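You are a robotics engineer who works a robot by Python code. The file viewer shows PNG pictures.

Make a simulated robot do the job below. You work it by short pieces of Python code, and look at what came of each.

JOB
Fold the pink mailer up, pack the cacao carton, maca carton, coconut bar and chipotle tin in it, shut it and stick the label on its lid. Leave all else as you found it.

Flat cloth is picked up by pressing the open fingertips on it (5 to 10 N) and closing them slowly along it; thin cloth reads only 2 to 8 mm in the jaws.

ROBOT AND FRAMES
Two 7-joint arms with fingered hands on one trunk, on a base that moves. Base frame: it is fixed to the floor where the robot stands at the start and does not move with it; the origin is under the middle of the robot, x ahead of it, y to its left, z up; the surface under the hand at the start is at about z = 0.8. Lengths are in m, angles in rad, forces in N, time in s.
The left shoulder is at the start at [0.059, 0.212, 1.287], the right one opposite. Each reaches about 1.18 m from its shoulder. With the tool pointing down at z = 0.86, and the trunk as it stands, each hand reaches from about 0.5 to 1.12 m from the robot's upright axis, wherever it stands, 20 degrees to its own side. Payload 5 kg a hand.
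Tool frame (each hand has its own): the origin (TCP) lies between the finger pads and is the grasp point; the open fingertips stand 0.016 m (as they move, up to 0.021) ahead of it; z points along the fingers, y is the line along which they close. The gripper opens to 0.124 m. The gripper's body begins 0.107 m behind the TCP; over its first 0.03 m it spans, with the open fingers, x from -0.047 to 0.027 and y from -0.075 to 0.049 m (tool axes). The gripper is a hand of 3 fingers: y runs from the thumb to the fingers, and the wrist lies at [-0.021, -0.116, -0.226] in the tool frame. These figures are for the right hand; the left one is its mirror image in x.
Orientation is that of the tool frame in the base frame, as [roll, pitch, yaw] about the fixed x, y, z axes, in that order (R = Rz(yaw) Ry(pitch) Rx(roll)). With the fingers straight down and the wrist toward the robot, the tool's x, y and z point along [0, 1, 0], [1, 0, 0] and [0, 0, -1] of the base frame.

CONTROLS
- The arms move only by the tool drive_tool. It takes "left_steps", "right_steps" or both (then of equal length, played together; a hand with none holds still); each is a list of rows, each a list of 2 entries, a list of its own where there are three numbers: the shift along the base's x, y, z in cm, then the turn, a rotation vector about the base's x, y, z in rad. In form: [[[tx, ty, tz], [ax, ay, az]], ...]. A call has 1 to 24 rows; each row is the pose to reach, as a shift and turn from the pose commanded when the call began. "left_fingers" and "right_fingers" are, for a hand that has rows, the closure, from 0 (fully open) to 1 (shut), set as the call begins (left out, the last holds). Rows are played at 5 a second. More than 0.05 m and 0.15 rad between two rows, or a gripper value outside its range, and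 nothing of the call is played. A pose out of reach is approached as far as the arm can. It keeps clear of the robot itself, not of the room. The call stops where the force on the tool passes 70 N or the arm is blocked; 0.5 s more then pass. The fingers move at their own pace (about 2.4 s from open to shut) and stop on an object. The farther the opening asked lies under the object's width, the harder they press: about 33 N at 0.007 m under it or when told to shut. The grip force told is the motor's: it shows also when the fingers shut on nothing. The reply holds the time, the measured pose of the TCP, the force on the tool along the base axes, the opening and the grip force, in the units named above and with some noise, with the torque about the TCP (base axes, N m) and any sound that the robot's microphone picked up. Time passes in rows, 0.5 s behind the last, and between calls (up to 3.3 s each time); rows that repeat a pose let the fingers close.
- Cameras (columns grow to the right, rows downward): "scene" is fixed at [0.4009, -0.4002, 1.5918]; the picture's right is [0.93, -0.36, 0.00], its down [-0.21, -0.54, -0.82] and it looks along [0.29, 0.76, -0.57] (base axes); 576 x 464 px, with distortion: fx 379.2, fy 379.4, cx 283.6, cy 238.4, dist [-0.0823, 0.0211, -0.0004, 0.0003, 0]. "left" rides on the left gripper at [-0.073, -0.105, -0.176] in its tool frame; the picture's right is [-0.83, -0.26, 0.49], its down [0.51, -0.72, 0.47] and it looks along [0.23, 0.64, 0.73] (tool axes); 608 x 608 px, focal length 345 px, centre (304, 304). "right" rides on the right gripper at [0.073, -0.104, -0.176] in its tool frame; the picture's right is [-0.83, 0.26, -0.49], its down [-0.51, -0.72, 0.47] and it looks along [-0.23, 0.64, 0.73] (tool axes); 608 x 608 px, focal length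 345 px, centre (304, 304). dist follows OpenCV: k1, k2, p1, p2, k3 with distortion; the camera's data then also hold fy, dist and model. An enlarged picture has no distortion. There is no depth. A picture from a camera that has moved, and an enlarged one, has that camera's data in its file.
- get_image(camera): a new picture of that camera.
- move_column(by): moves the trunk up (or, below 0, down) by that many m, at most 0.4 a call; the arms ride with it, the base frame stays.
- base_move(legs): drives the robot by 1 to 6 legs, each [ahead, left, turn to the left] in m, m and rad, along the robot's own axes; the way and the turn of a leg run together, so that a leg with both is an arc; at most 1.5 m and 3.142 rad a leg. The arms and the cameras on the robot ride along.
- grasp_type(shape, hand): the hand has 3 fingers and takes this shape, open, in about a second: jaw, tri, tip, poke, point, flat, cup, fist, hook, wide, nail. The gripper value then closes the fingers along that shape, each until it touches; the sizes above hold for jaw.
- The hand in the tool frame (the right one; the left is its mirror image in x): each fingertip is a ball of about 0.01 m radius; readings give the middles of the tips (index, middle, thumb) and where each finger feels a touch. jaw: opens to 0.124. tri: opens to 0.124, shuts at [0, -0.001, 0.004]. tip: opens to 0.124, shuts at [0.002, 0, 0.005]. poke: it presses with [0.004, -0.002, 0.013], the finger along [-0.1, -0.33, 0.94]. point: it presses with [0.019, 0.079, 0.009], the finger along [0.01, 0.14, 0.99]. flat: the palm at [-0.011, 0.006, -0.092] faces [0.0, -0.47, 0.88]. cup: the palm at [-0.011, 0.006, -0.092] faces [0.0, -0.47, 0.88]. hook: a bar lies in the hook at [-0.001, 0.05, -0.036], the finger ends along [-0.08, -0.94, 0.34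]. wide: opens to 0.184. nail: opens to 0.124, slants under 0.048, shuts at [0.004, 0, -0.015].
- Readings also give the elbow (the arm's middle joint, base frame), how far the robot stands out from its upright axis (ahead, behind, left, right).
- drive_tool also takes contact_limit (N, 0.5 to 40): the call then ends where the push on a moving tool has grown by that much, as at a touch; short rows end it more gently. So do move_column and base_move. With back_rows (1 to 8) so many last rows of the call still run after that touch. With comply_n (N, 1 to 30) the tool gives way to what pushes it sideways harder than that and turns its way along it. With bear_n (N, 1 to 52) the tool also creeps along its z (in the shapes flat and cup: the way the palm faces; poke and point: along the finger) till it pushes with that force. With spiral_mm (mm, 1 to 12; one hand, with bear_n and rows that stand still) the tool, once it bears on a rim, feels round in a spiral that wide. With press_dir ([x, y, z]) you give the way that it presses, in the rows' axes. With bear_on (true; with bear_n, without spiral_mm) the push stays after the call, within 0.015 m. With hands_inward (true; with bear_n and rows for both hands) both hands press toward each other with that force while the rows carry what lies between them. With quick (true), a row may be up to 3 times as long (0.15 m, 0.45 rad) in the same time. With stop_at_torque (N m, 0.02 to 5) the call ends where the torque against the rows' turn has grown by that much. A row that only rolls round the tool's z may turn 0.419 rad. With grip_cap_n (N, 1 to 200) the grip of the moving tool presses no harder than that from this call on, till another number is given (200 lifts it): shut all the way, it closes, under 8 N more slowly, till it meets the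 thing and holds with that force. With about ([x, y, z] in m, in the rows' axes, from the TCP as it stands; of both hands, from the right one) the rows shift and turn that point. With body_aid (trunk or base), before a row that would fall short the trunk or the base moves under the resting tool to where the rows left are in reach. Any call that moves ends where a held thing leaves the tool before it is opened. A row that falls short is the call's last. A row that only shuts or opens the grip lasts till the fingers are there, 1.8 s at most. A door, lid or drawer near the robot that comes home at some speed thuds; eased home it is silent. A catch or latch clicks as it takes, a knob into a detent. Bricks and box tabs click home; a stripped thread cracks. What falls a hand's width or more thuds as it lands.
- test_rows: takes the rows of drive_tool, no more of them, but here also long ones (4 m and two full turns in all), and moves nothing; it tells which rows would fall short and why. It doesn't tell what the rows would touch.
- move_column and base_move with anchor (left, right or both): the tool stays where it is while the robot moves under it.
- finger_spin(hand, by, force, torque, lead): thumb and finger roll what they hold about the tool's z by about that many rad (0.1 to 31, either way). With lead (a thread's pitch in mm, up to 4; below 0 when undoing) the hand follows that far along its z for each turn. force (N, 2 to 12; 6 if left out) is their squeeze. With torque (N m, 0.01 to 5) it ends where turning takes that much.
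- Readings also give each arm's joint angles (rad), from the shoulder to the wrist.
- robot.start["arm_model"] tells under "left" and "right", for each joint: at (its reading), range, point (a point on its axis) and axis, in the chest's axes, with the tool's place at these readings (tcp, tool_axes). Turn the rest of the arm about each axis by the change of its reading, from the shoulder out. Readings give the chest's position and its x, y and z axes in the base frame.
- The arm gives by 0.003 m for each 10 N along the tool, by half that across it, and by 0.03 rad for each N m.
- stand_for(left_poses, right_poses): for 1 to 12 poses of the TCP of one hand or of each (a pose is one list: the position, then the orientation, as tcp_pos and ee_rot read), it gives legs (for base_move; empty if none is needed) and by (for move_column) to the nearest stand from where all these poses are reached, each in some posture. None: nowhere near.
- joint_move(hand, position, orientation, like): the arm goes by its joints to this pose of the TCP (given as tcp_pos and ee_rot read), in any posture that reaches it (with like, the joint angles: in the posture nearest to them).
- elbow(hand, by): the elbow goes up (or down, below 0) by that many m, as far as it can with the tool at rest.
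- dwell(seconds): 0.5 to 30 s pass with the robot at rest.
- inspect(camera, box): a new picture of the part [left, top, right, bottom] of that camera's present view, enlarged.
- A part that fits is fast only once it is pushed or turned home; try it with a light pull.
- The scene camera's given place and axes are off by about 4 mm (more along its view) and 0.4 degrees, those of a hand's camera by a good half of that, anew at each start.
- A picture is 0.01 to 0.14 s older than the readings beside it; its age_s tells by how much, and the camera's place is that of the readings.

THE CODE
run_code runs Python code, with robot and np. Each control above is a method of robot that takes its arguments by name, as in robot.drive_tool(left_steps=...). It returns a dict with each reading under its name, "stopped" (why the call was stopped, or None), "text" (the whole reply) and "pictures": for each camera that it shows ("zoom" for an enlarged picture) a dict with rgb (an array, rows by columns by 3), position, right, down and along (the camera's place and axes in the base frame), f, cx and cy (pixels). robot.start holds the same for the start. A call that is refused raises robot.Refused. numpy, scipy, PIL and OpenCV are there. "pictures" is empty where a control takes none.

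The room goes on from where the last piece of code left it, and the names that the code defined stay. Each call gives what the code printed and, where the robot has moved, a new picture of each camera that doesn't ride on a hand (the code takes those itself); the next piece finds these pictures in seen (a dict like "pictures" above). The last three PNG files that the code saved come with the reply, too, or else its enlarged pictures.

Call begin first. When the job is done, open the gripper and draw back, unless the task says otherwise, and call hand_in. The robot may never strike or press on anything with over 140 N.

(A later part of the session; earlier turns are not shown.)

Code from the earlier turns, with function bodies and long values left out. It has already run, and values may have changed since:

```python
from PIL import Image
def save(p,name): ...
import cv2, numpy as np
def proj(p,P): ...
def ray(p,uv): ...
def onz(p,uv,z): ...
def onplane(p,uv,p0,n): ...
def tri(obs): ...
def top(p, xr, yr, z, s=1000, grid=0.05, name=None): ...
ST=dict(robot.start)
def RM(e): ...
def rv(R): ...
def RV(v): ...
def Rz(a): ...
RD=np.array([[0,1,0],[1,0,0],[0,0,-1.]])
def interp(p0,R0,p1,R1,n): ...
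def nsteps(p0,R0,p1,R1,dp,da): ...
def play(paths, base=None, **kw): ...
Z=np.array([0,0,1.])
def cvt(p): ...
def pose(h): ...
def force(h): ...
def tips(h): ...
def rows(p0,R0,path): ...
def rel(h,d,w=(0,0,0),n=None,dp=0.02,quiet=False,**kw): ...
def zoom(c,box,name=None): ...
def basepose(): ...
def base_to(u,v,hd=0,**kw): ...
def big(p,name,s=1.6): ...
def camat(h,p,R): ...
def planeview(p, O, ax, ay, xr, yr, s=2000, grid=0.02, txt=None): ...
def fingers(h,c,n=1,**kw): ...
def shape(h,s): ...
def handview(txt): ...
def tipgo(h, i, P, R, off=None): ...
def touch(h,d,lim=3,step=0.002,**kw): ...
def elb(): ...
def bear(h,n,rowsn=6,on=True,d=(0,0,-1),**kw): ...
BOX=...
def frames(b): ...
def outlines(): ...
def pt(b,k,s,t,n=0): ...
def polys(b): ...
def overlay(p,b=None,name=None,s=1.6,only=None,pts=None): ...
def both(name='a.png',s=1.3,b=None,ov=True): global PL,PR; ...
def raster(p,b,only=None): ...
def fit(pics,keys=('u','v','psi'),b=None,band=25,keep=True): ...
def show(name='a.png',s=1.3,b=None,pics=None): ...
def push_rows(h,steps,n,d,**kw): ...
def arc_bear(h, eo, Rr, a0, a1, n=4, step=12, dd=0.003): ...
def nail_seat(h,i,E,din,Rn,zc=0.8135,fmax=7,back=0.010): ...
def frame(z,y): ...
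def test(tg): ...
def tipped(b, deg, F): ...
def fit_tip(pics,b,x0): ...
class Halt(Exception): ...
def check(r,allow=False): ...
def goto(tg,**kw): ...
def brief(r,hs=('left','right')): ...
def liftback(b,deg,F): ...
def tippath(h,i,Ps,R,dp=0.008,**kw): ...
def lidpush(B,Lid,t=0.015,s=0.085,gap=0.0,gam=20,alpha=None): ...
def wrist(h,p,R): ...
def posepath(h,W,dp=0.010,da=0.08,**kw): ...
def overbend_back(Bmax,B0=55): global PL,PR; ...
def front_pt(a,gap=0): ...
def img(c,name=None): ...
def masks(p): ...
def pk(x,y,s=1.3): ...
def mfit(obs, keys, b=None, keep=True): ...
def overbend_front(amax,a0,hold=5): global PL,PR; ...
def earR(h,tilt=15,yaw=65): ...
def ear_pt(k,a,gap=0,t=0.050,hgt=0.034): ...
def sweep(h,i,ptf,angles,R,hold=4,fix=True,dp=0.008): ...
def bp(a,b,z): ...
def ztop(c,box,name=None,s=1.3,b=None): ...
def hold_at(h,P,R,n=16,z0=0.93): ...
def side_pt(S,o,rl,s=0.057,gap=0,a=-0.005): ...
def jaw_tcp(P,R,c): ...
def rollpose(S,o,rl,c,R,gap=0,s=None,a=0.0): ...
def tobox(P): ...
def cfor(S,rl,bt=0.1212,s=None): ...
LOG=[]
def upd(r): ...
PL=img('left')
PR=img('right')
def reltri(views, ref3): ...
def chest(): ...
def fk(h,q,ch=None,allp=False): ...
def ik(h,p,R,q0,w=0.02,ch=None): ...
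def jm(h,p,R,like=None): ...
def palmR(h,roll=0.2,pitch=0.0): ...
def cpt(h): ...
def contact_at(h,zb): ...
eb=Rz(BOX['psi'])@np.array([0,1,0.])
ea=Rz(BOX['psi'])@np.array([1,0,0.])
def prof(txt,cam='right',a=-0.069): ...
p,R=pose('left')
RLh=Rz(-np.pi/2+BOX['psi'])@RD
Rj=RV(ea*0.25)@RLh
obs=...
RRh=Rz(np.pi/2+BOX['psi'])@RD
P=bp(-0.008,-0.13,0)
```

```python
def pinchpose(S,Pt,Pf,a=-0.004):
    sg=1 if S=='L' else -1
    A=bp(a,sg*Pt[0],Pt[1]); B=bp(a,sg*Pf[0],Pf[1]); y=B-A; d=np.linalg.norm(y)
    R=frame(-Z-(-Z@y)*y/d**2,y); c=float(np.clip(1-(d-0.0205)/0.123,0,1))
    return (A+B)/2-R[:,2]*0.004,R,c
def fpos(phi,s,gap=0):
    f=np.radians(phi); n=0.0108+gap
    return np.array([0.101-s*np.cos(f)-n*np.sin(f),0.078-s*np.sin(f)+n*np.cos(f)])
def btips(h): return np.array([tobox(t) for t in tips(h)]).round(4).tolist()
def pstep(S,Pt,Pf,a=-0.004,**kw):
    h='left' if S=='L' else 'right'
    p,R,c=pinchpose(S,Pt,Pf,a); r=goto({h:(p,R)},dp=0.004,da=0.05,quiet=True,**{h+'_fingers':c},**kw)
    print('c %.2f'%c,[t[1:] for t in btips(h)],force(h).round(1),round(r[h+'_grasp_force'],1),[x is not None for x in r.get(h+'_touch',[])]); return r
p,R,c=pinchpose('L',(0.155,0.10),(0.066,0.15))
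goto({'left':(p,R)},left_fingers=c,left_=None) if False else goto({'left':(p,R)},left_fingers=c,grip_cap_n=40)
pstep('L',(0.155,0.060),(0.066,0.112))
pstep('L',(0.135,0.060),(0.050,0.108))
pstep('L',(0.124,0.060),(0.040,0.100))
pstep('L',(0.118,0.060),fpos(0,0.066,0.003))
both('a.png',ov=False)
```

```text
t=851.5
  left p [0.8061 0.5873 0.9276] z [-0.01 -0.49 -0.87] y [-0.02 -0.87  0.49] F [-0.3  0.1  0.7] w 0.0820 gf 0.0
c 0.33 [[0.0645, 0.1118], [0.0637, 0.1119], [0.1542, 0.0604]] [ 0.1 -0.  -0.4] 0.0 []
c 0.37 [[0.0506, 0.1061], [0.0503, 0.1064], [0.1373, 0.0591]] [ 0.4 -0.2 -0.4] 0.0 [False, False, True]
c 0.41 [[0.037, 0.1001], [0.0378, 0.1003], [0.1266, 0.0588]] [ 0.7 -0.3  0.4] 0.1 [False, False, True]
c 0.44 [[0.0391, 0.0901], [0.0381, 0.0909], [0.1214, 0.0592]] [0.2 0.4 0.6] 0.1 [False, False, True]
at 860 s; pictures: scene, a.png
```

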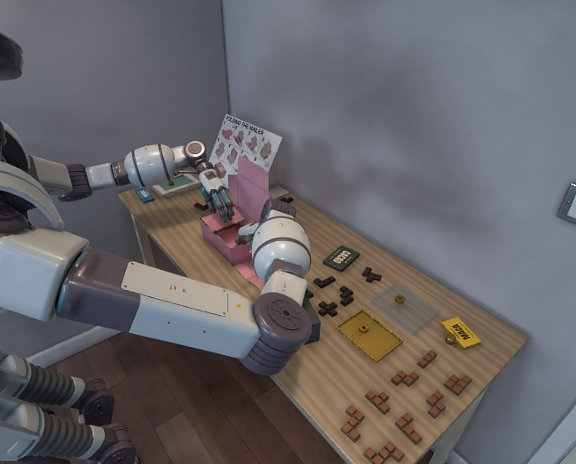

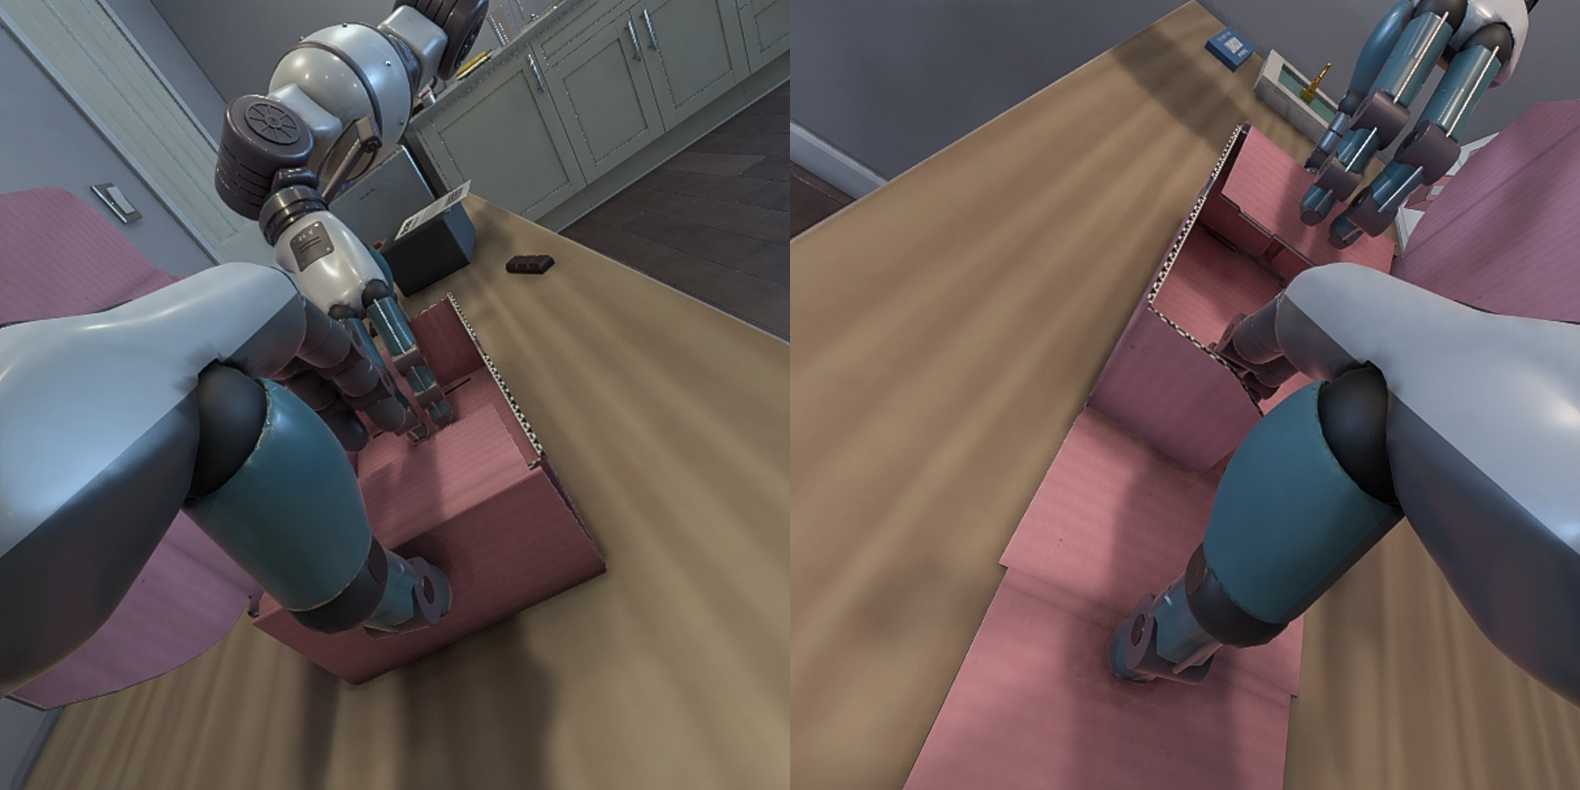

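```python
pstep('L',(0.114,0.060),fpos(10,0.066))
for phi,s in ((22,0.065),(34,0.064),(45,0.063)):
    pstep('L',(0.114,0.060),fpos(phi,s))
both('a.png',ov=False)
c=proj(PL,bp(-0.069,0.104,0.076))[0]; zoom('left',[c[0]-50,c[1]-50,c[0]+50,c[1]+50],'z.png')
```

```text
c 0.50 [[0.0328, 0.076], [0.0337, 0.0762], [0.1176, 0.059]] [-0.5  1.3 -0.2] 0.0 [False, False, True]
c 0.54 [[0.0364, 0.0617], [0.0389, 0.0617], [0.1203, 0.0589]] [-0.2 -0.4  0.3] 0.1 [False, False, True]
c 0.58 [[0.0534, 0.052], [0.0521, 0.0533], [0.1134, 0.0599]] [-1.5  4.5  0.8] 2.1 [False, False, True]
c 0.61 [[0.0478, 0.0404], [0.0468, 0.0395], [0.1137, 0.0605]] [-0.3  1.1  0.9] 0.1 [False, True, True]
at 870 s; pictures: scene, a.png, z.png
```

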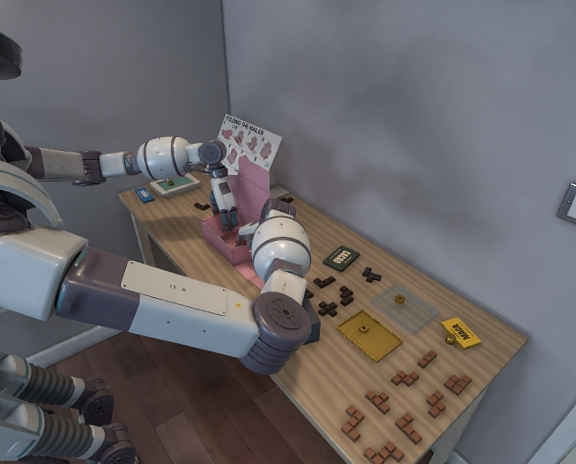

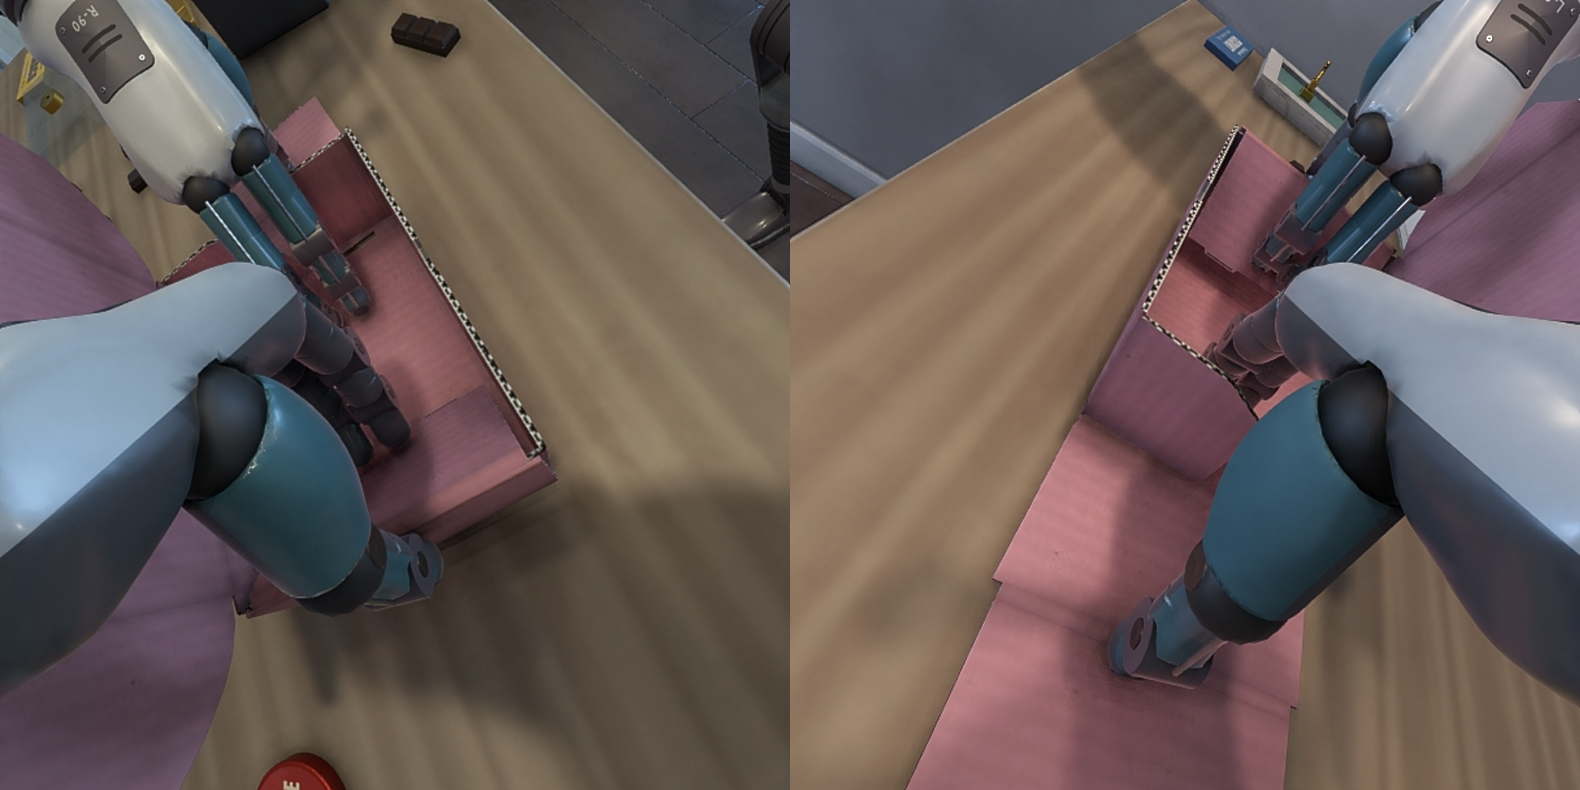

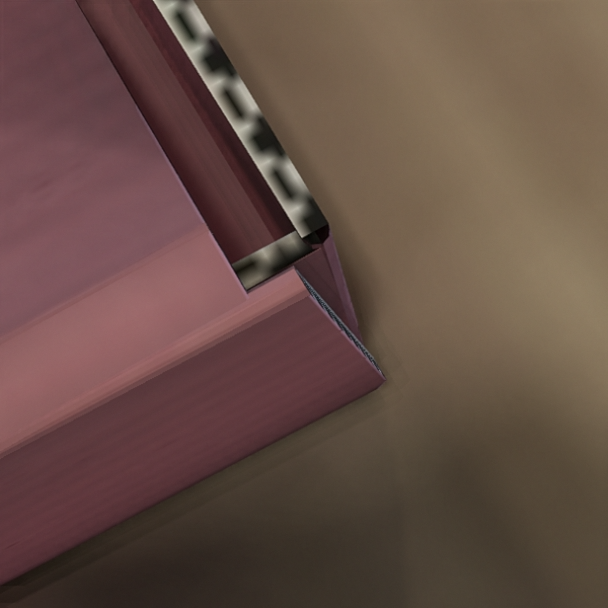

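```python
BOX.update(SL=91,SL1=90,SL2=45); fit([PL,PR],('u','v','psi')); print(btips('left'))
for phi,s in ((56,0.062),(67,0.061),(78,0.060)):
    f=fpos(phi,s); pstep('L',(0.1165,f[1]+(0.1165-f[0])*0.27),f)
both('a.png',ov=False)
c=proj(PR,bp(-0.04,0.10,0.03))[0]; zoom('right',[c[0]-60,c[1]-70,c[0]+60,c[1]+50],'z.png')
```

```text
fit {'u': 0.8093, 'v': 0.4692, 'psi': -0.0031}
[[-0.0141, 0.0519, 0.0404], [0.0095, 0.0505, 0.0395], [-0.0043, 0.1177, 0.0605]]
c 0.67 [[0.0706, 0.0397], [0.067, 0.0375], [0.118, 0.0525]] [-2.1  9.8  7.5] 4.4 [True, False, True]
c 0.75 [[0.076, 0.037], [0.0715, 0.0357], [0.1154, 0.0461]] [ 2.  11.7 13.5] 7.2 [True, False, True]
c 0.84 [[0.0857, 0.0253], [0.0834, 0.0248], [0.1156, 0.0318]] [-1.2 10.6 19.1] 18.9 [True, True, True]
at 877 s; pictures: scene, a.png, z.png
```

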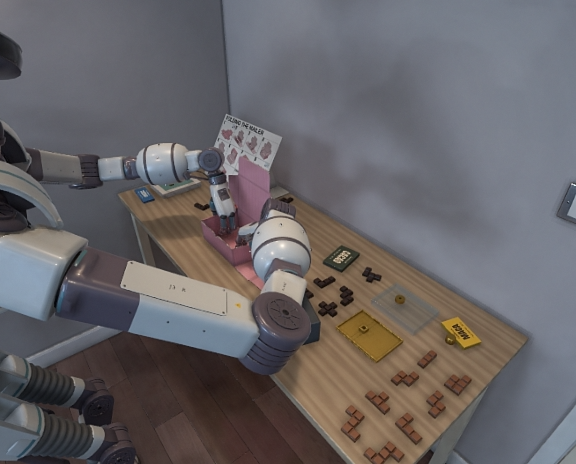

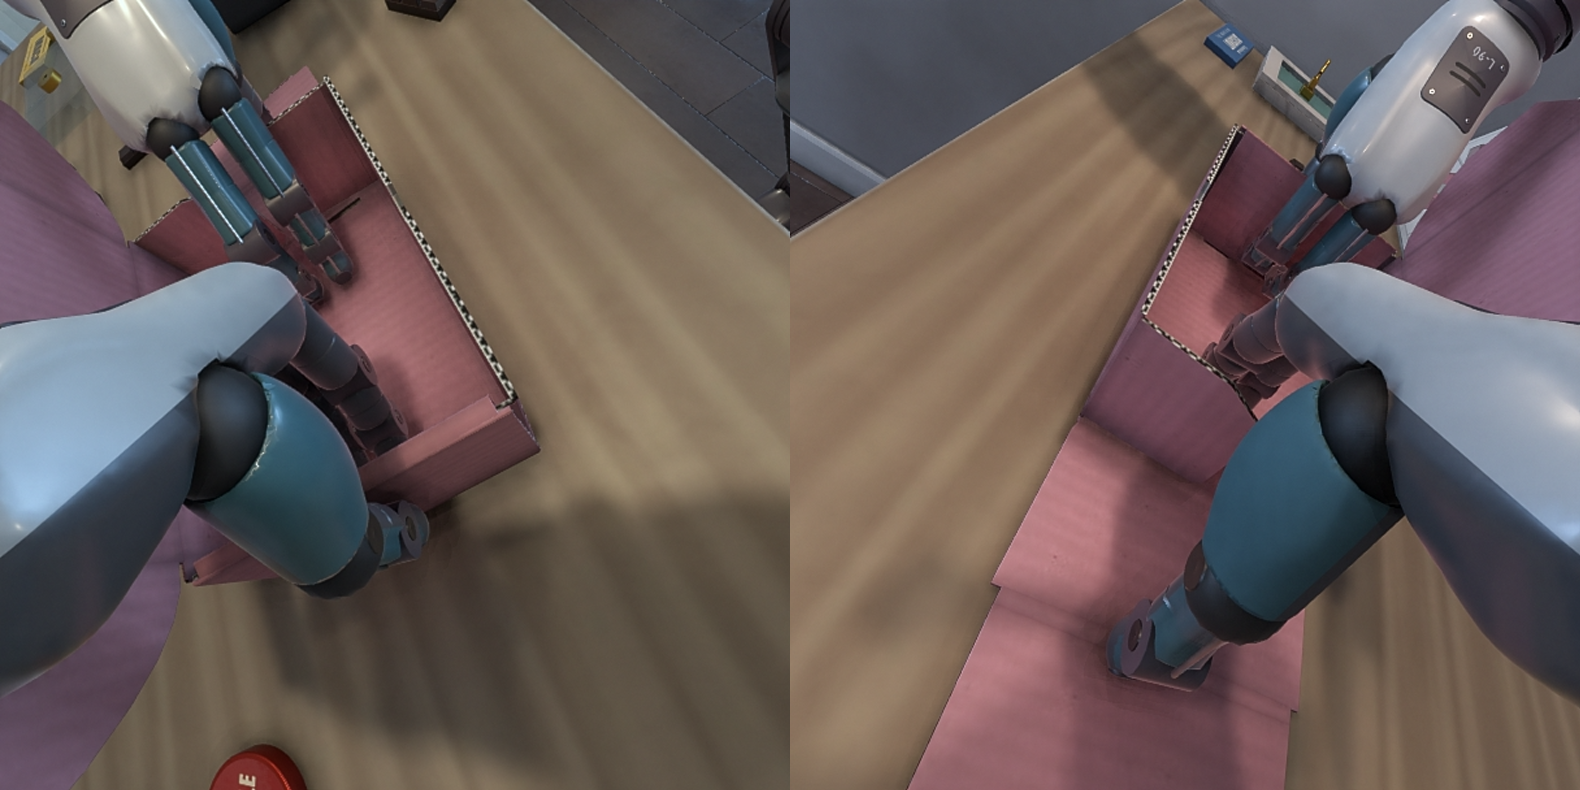

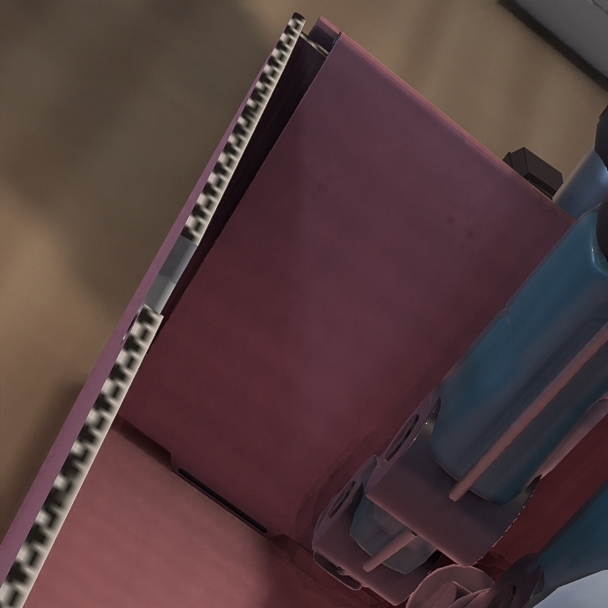

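```python
r=rel('left',eb*0.002,n=8,left_fingers=1.0); print(btips('left'))
c=proj(PR,bp(-0.04,0.10,0.03))[0]; zoom('right',[c[0]-60,c[1]-70,c[0]+60,c[1]+50],'z.png'); print(LOG[-3:])
```

```text
t=881.5
  left p [0.8052 0.5652 0.8237] z [-0.    0.25 -0.97] y [-0.   -0.97 -0.25] F [0.6 4.6 0.5] w 0.0074 gf 32.9
  + left_touch: [[-0.0106, 0.0001, 0.005], [0.0159, 0.0001, 0.0052], [-0.0001, -0.01, 0.0016]]
[[-0.0156, 0.0908, 0.0172], [0.0118, 0.0894, 0.0169], [-0.0054, 0.114, 0.0231]]
[]
at 882 s; pictures: scene, z.png
```

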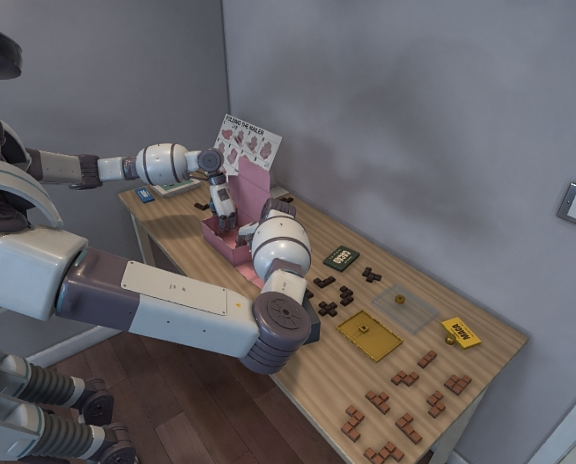

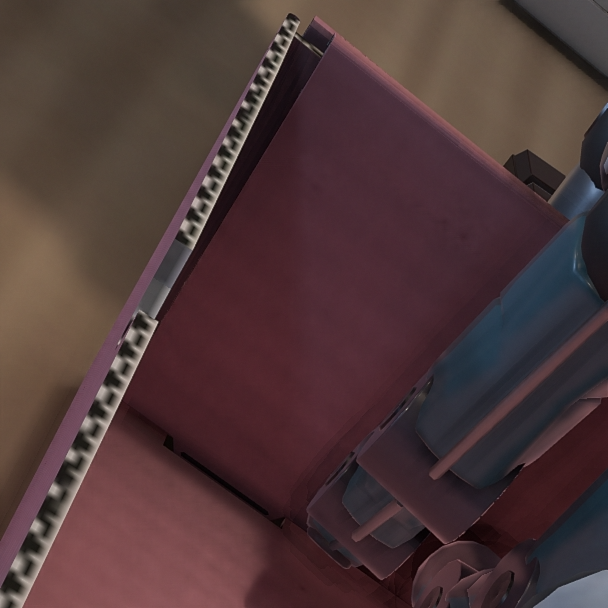

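```python
print(r['text'][:1500])
c=proj(PR,bp(-0.04,0.10,0.004))[0]; za=zoom('right',[c[0]-22,c[1]-22,c[0]+22,c[1]+22])
c2=proj(PR,bp(-0.066,0.104,0.076))[0]; zb=zoom('right',[c2[0]-22,c2[1]-22,c2[0]+22,c2[1]+22])
def gam(im,g=0.55): return (255*(im/255.)**g).astype(np.uint8)
Image.fromarray(np.hstack([gam(za['rgb']),gam(zb['rgb'])])).save('z.png')
```

```text
time_s: 881.5
left_tcp_pos: [0.6048, 0.7759, 0.8237]
left_ee_rot: [-2.889, 0.001, 0.293]
left_wrist_force: [-0.8, 4.6, 0.5]
left_wrist_torque: [-0.2, -0.11, 0.03]
left_grip_width: 0.0074
left_grasp_force: 32.9
left_shape: jaw
left_fingertips: [[-0.0112, 0.0061, 0.003], [0.0162, 0.0075, 0.0029], [-0.001, -0.0178, 0.003]]
left_touch: [[-0.0106, 0.0001, 0.005], [0.0159, 0.0001, 0.0052], [-0.0001, -0.01, 0.0016]]
left_joint angles: [1.208, 0.785, -0.906, 1.606, 1.386, -1.424, -0.969]
left_elbow: [0.1811, 0.9475, 1.0552]
right_tcp_pos: [0.6613, 0.5612, 0.817]
right_ee_rot: [3.121, 0.005, -2.866]
right_wrist_force: [0.5, -3.4, 16.1]
right_still pressing with: 16
right_wrist_torque: [0.57, 0.08, 0.03]
right_grip_width: 0.1102
right_grasp_force: 0.0
right_shape: jaw
right_fingertips: [[0.0089, 0.0712, 0.0027], [-0.0167, 0.0713, 0.0055], [0.0002, -0.0675, 0.0031]]
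right_touch: [-, [-0.0119, 0.0747, 0.0157], [0.0052, -0.0751, 0.013]]
right_joint angles: [1.381, 0.571, -1.251, 1.607, 1.492, -1.023, -0.707]
right_elbow: [0.55, 0.0405, 1.0619]
left joints allow a turn about the tool's z of: [2.443, -2.443]
trunk travel left (down, up): [-0.474, 0.089]
robot x, y, heading: [0.0206, 0.3365, 0.302]
stands out: [0.767, 0.26, 0.627, 0.532]
chest position: [0.0585, 0.3512, 1.2926]
chest axes: [[0.8797, 0.2736, -0.389], [-0.297, 0.9549, 0.0], [0.3714, 0.1155, 0.9212]]
at 884 s; pictures: z.png
```

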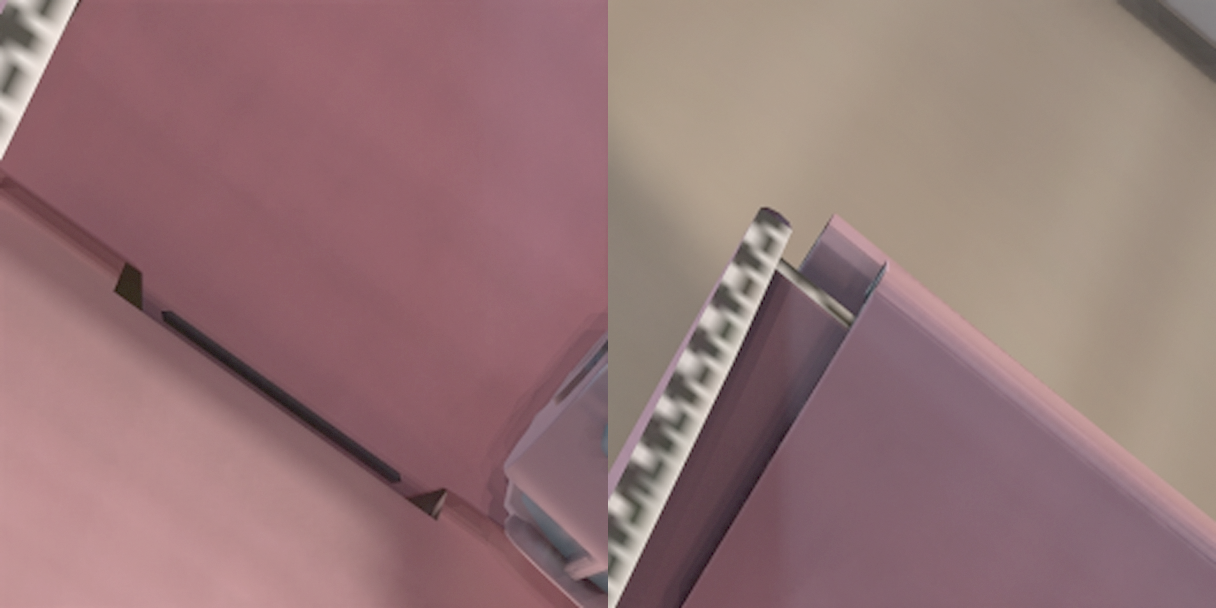

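```python
r=fingers('left',0.7,n=5); print(btips('left'),r.get('left_touch'),force('left'))
c=proj(PR,bp(-0.04,0.10,0.004))[0]; za=zoom('right',[c[0]-22,c[1]-22,c[0]+22,c[1]+22])
c=proj(PR,bp(-0.04,0.10,0.03))[0]; zb=zoom('right',[c[0]-60,c[1]-70,c[0]+60,c[1]+50])
Image.fromarray(np.hstack([gam(za['rgb']),gam(zb['rgb'])])).save('z.png')
```

```text
>>> heard: click, click
[[-0.0134, 0.0712, 0.0107], [0.0096, 0.0696, 0.0116], [-0.0058, 0.1262, 0.027]] [[-0.0131, 0.0277, 0.0156], None, None] [-0.3076  3.4403  7.3   ]
at 889 s; pictures: scene, z.png
```

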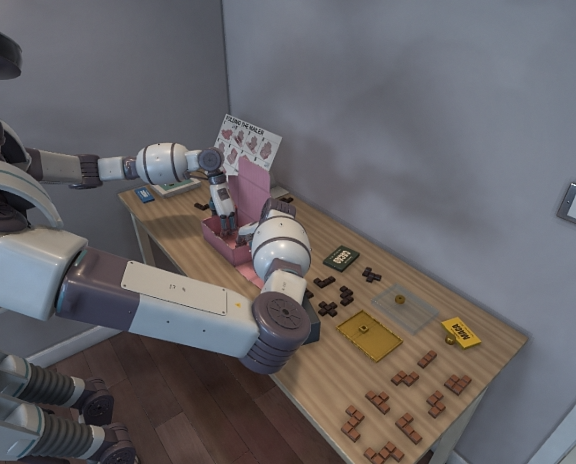

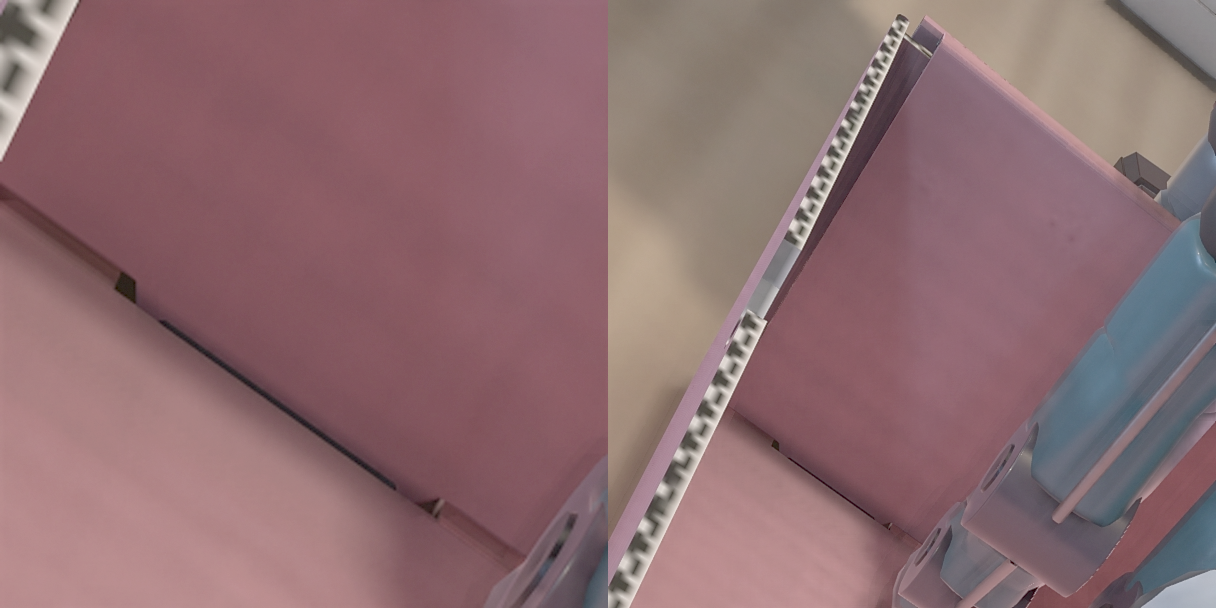

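```python
p,R=pose('left'); goto({'left':(p+[0,0.0,0.012],R)},quiet=True)
RLh=Rz(-np.pi/2+BOX['psi'])@RD; RRh=Rz(np.pi/2+BOX['psi'])@RD
goto({'left':(bp(-0.004,0.104,0.04),RLh)},quiet=True)
goto({'left':(bp(-0.004,0.104,0.15),RLh)})
p,R=pose('right'); goto({'right':(p+[0,0,0.12],R)})
goto({'right':([0.80,0.20,0.96],RRh)})
both('a.png',ov=False)
BOX.update(SL=90,SL1=90,SL2=90); fit([PL,PR],('u','v','psi')); show('a.png')
top(PR,(0.68,1.0),(0.05,0.40),0.803,s=2000,grid=0.02,name='z.png');
```

```text
t=895.0
  left p [0.8062 0.576  0.9502] z [-0. -0. -1.] y [-0.01 -1.    0.  ] F [ 1.  -0.4  0.1] w 0.0369 gf 0.0
t=896.6
  right p [0.7959 0.3427 0.9281] z [-0. -0. -1.] y [ 0.02  1.   -0.  ] F [-0.3 -0.3  0.1] w 0.1162 gf 0.1
t=898.4
  right p [0.8005 0.2016 0.9592] z [-0.  0. -1.] y [0.01 1.   0.  ] F [ 0.6 -0.2 -0.6] w 0.1162 gf 0.1
fit {'u': 0.8081, 'v': 0.465, 'psi': 0.0057}
at 899 s; pictures: scene, a.png, z.png
```

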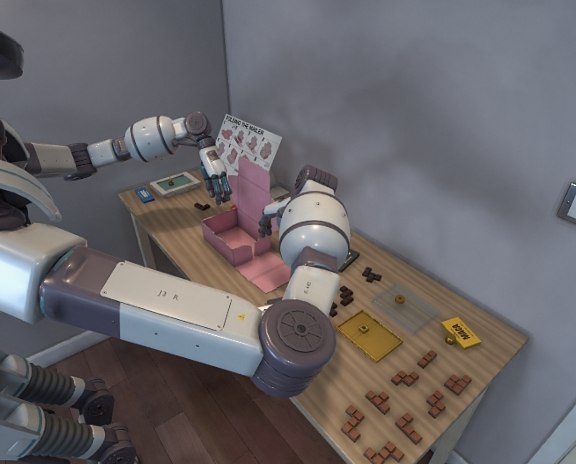

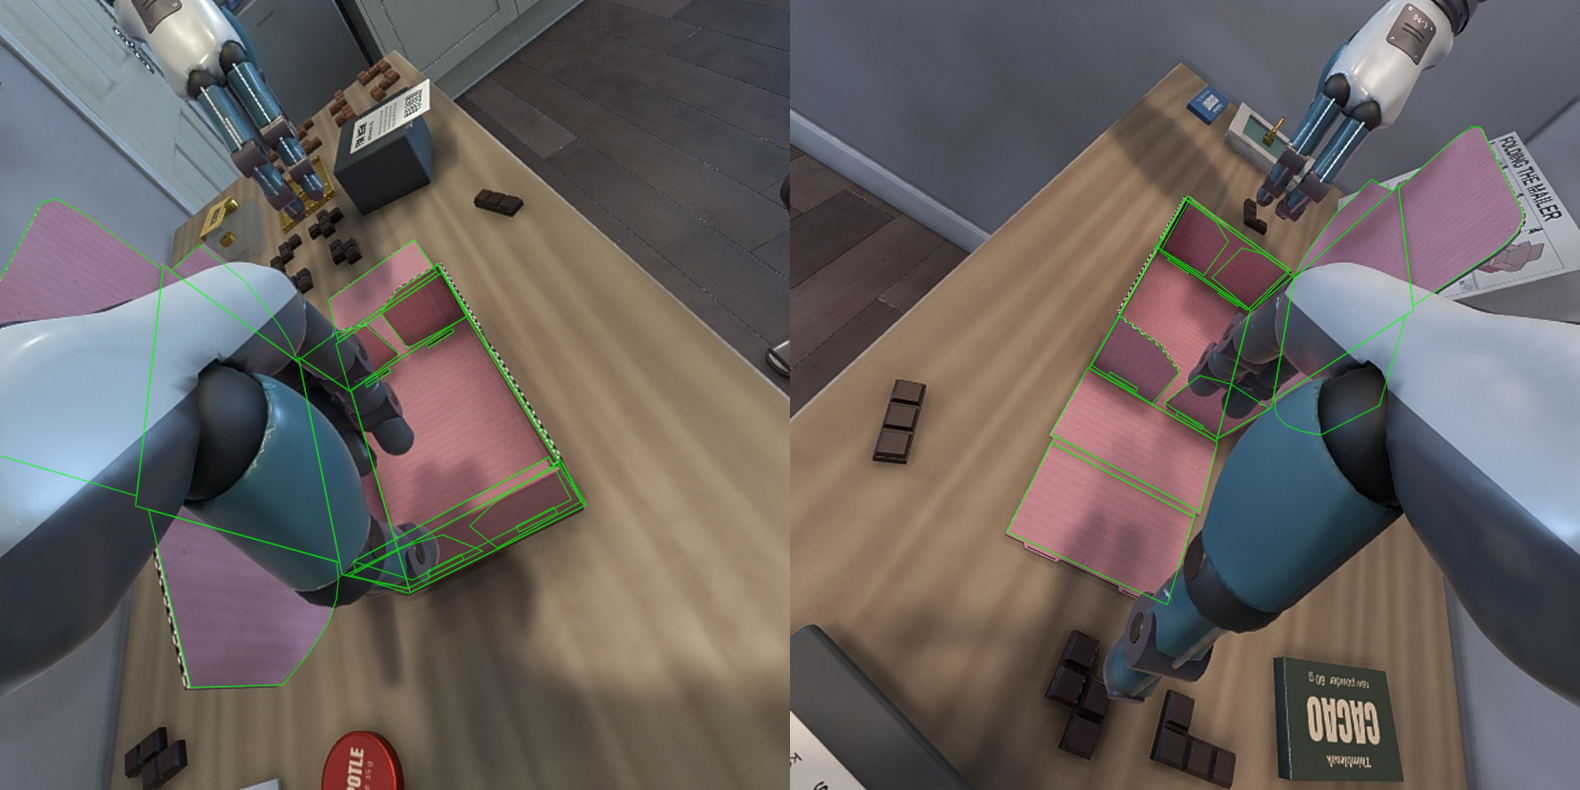

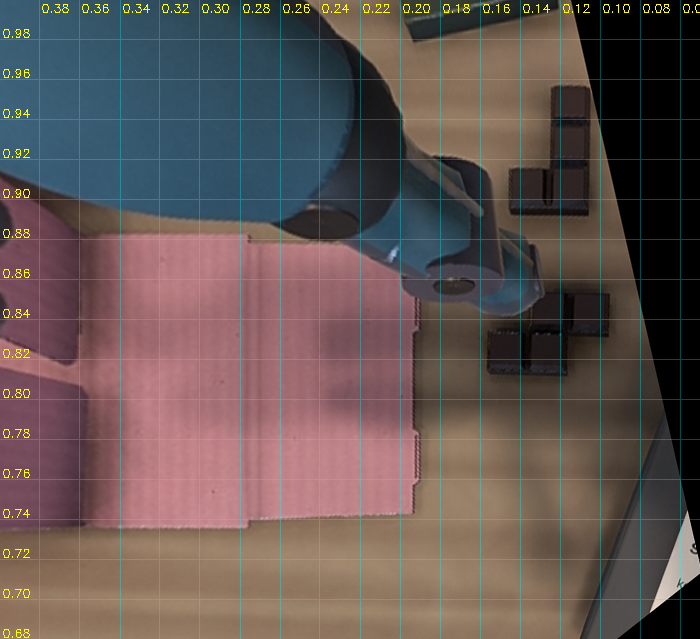

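```python
RLh=Rz(-np.pi/2+BOX['psi'])@RD
goto({'left':(bp(0.0,0.1045,0.04),RLh)},quiet=True)
r=fingers('left',1.0,n=6,grip_cap_n=6); print(btips('left'),r['left_grasp_force'],force('left'))
rel('left',[0,0.035,0],n=8)
r=fingers('left',0.8,n=3,grip_cap_n=40)
BOX['v']+=0.035
Rh=RV(ea*0.04)@RLh
goto({'left':(bp(0.0,0.0975,0.024),Rh)},quiet=True)
r=touch('left',[0,0,-0.014],lim=4,quiet=True); r=bear('left',18); print(btips('left'))
both('a.png',ov=False); fit([PL,PR],('u','v','psi')); show('a.png'); print(btips('left'))
top(PR,(0.68,1.0),(0.05,0.40),0.803,s=2000,grid=0.02,name='z.png');
```

```text
[[-0.0125, 0.0954, 0.0349], [0.0126, 0.0938, 0.0367], [-0.0027, 0.1199, 0.0352]] 6.0 [-0.2948  0.4038  2.2   ]
t=907.8
  left p [0.8062 0.6018 0.8431] z [ 0.    0.01 -1.  ] y [ 0.01 -1.   -0.01] F [ 0.2 -0.3  2.2] w 0.0000 gf 5.9
  + left_touch: [[-0.0088, -0.0005, 0.0061], [0.0167, 0.003, 0.004], [-0.0002, -0.0093, 0.0053]]
t=914.4 STOPPED: stopped in row 5 (left hand): the held thing left the tool; the commanded p
  left p [0.8094 0.5998 0.8194] z [ 0.    0.03 -1.  ] y [ 0.   -1.   -0.03] F [0.3 2.5 5.2] w 0.0254 gf 0.1
  + left_mean force: [0.42, -1.35, 10.85]
  + left_touch: [[-0.0129, 0.0238, 0.016], [0.0101, 0.0212, 0.0162], None]
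[[-0.0058, 0.0773, 0.0106], [0.0175, 0.0765, 0.0118], [0.002, 0.123, 0.0138]]
fit {'u': 0.7934, 'v': 0.4902, 'psi': -0.1349}
[[-0.0033, 0.0873, 0.0106], [0.0199, 0.0898, 0.0118], [-0.0019, 0.1337, 0.0138]]
at 915 s; pictures: scene, a.png, z.png
```

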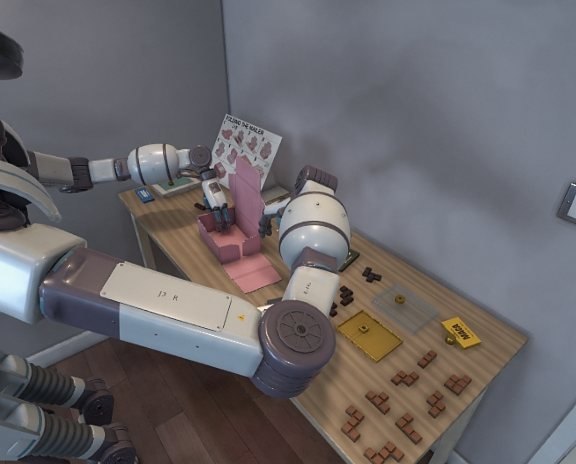

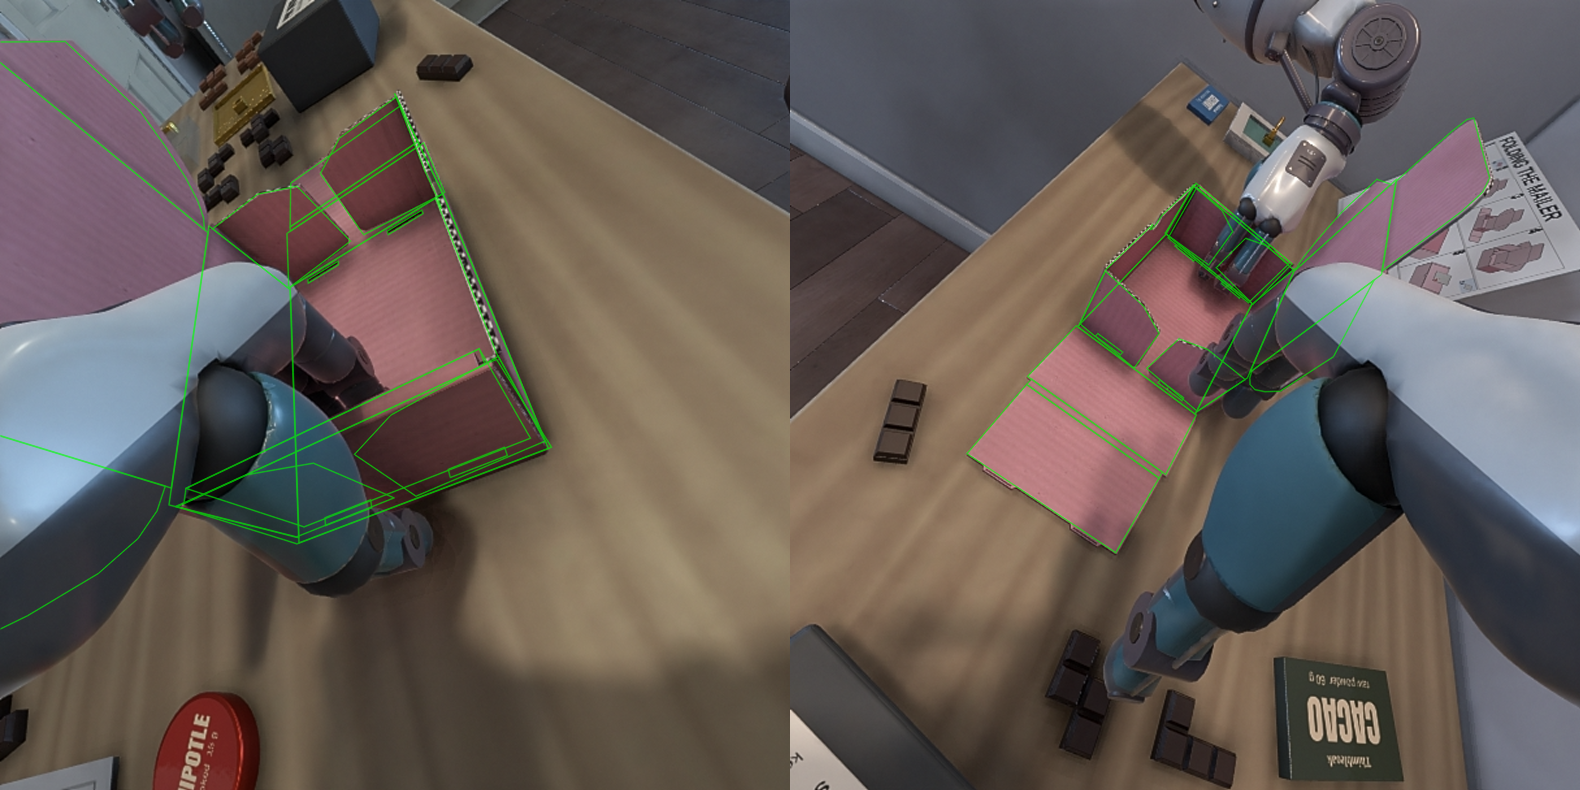

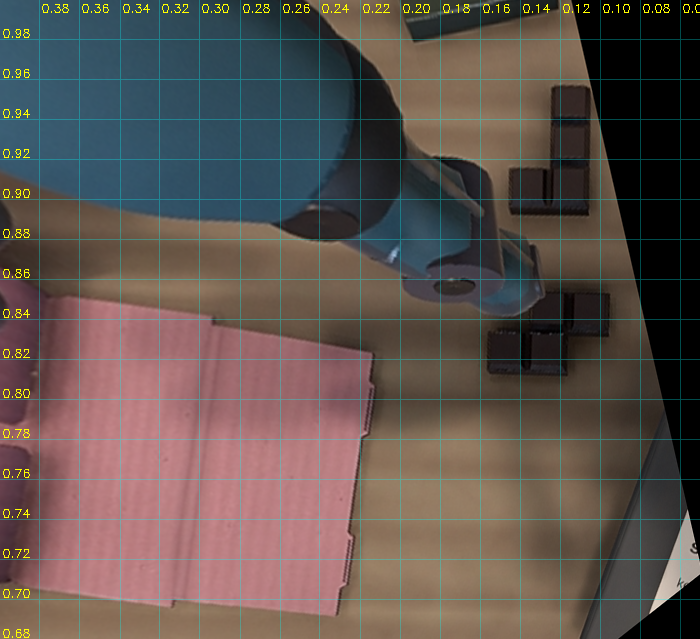

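```python
def axes():
    global ea,eb,RLh,RRh
    ea=Rz(BOX['psi'])@np.array([1,0,0.]); eb=Rz(BOX['psi'])@np.array([0,1,0.]); RLh=Rz(-np.pi/2+BOX['psi'])@RD; RRh=Rz(np.pi/2+BOX['psi'])@RD
axes()
p,R=pose('left'); goto({'left':(p+[0,-0.003,0.012],R)},quiet=True)
Rh=RV(ea*0.04)@RLh
goto({'left':(bp(-0.003,0.0975,0.026),Rh)},quiet=True)
r=touch('left',[0,0,-0.016],lim=4,quiet=True); r=bear('left',18); print(btips('left'))
shape('right','nail'); fingers('right',0.53,n=4); print(ST['right_fingertips'])
Rn=RV(ea*0.13)@RRh; print(Rn.round(2))
E=pt(BOX,'SR2',0.076,0,0); print(E)
P=np.array([E[0],E[1],0.86])-eb*0.012
goto({'right':(tipgo('right',2,P,Rn),Rn)}); print(ST['right_joint angles']); elb()
both('a.png',ov=False); fit([PL,PR],('u','v','psi')); axes(); show('a.png'); print(btips('left'))
print(fk('right',ST['right_joint angles'],allp=True)[2].round(3))
```

```text
t=922.8
  left p [0.8042 0.5847 0.8188] z [ 0.    0.02 -1.  ] y [-0.13 -0.99 -0.02] F [-0.4  0.7 19.9] w 0.0244 gf 0.1
  + left_mean force: [-0.13, -0.72, 15.26]
  + left_touch: [[-0.0147, 0.0208, 0.0163], [0.0095, 0.0186, 0.016], [0.0008, -0.014, 0.003]]
[[-0.0098, 0.075, 0.0114], [0.0141, 0.073, 0.0111], [-0.002, 0.1187, 0.0127]]
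[[0.0025, 0.0384, -0.0053], [-0.0142, -0.0037, -0.0569], [0.0006, -0.0403, -0.008]]
[[-0.99  0.13  0.02]
 [ 0.13  0.98  0.13]
 [ 0.    0.13 -0.99]]
[0.7572 0.2237 0.8021]
t=928.0
  right p [0.7616 0.2512 0.8571] z [ 0.02  0.13 -0.99] y [0.13 0.98 0.13] F [-0.6 -0.3 -0.6] w 0.0583 gf 0.0
[1.29, 0.817, -1.136, 1.812, 1.58, -0.944, -0.696]
elbows [0.431 0.857 1.041] [ 0.463 -0.219  1.074]
fit {'u': 0.7934, 'v': 0.4874, 'psi': -0.1333}
[[-0.0105, 0.0797, 0.0117], [0.013, 0.0788, 0.0104], [-0.0018, 0.1232, 0.014]]
[[ 0.179  0.19   1.285]
 [ 0.179  0.107  1.285]
 [ 0.256  0.002  1.223]
 [ 0.463 -0.219  1.075]
 [ 0.577 -0.128  1.062]
 [ 0.765  0.106  1.067]
 [ 0.77   0.144  1.028]]
at 928 s; pictures: scene, a.png
```

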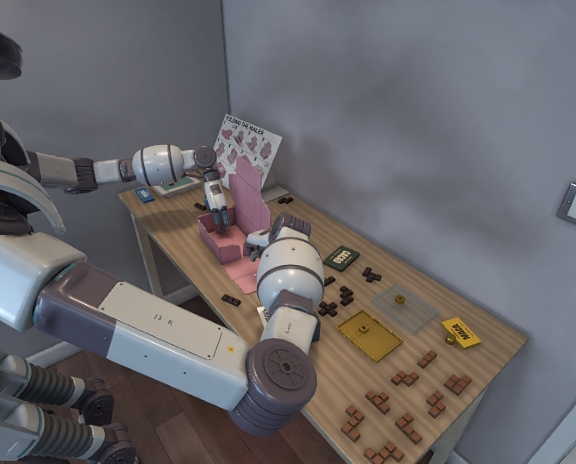

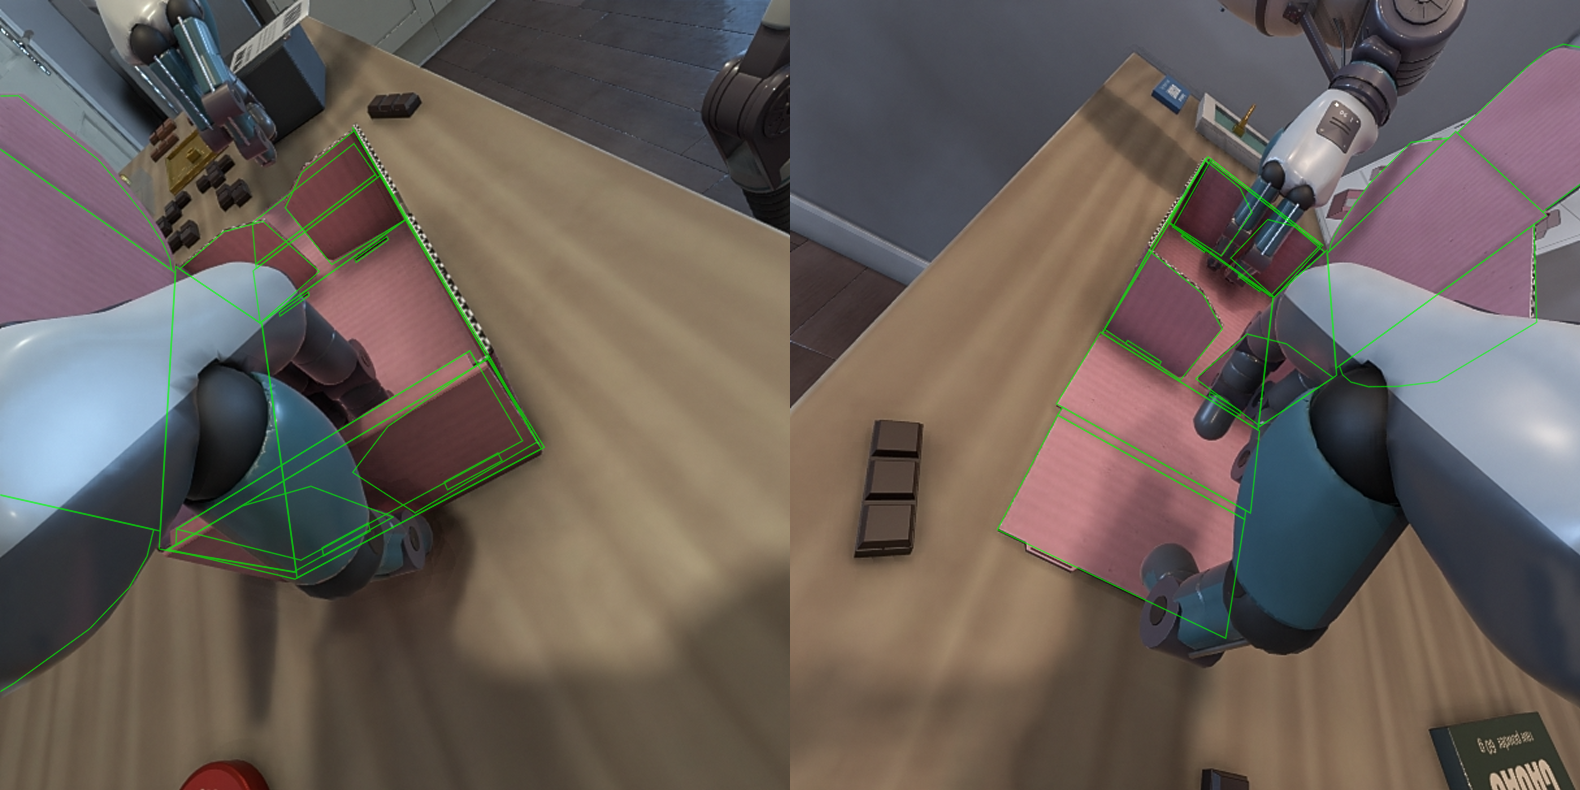

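```python
E=pt(BOX,'SR2',0.076,0,0)
ok=nail_seat('right',2,E,eb,Rn,back=0.013); print(ok,btips('right'),btips('left'))
both('a.png',ov=False)
```

```text
table [0.757  0.2063 0.8131] [None, None, [-0.0031, -0.037, 0.0053]]
[0.7568 0.2094 0.8141] [ 0.6 -0.3  0.3] [None, None, [-0.0028, -0.0383, 0.006]]
[0.7569 0.211  0.8137] [ 0.1 -0.6  1.1] None
[0.7573 0.2143 0.8137] [0.8 0.3 0. ] None
[0.7569 0.2162 0.8133] [1.4 1.  0.5] None
[0.7578 0.2183 0.8129] [-0.4 -1.6  1.2] [None, None, [-0.0031, -0.0382, 0.0051]]
[0.7585 0.2192 0.8136] [-1.1 -5.8  3.1] [None, None, [-0.0027, -0.0388, 0.0057]]
True [[-0.0007, -0.1916, 0.0188], [0.0155, -0.2399, 0.0648], [0.0011, -0.2705, 0.0115]] [[-0.0113, 0.0789, 0.0121], [0.0119, 0.0782, 0.0123], [-0.0029, 0.1226, 0.016]]
at 937 s; pictures: scene, a.png
```

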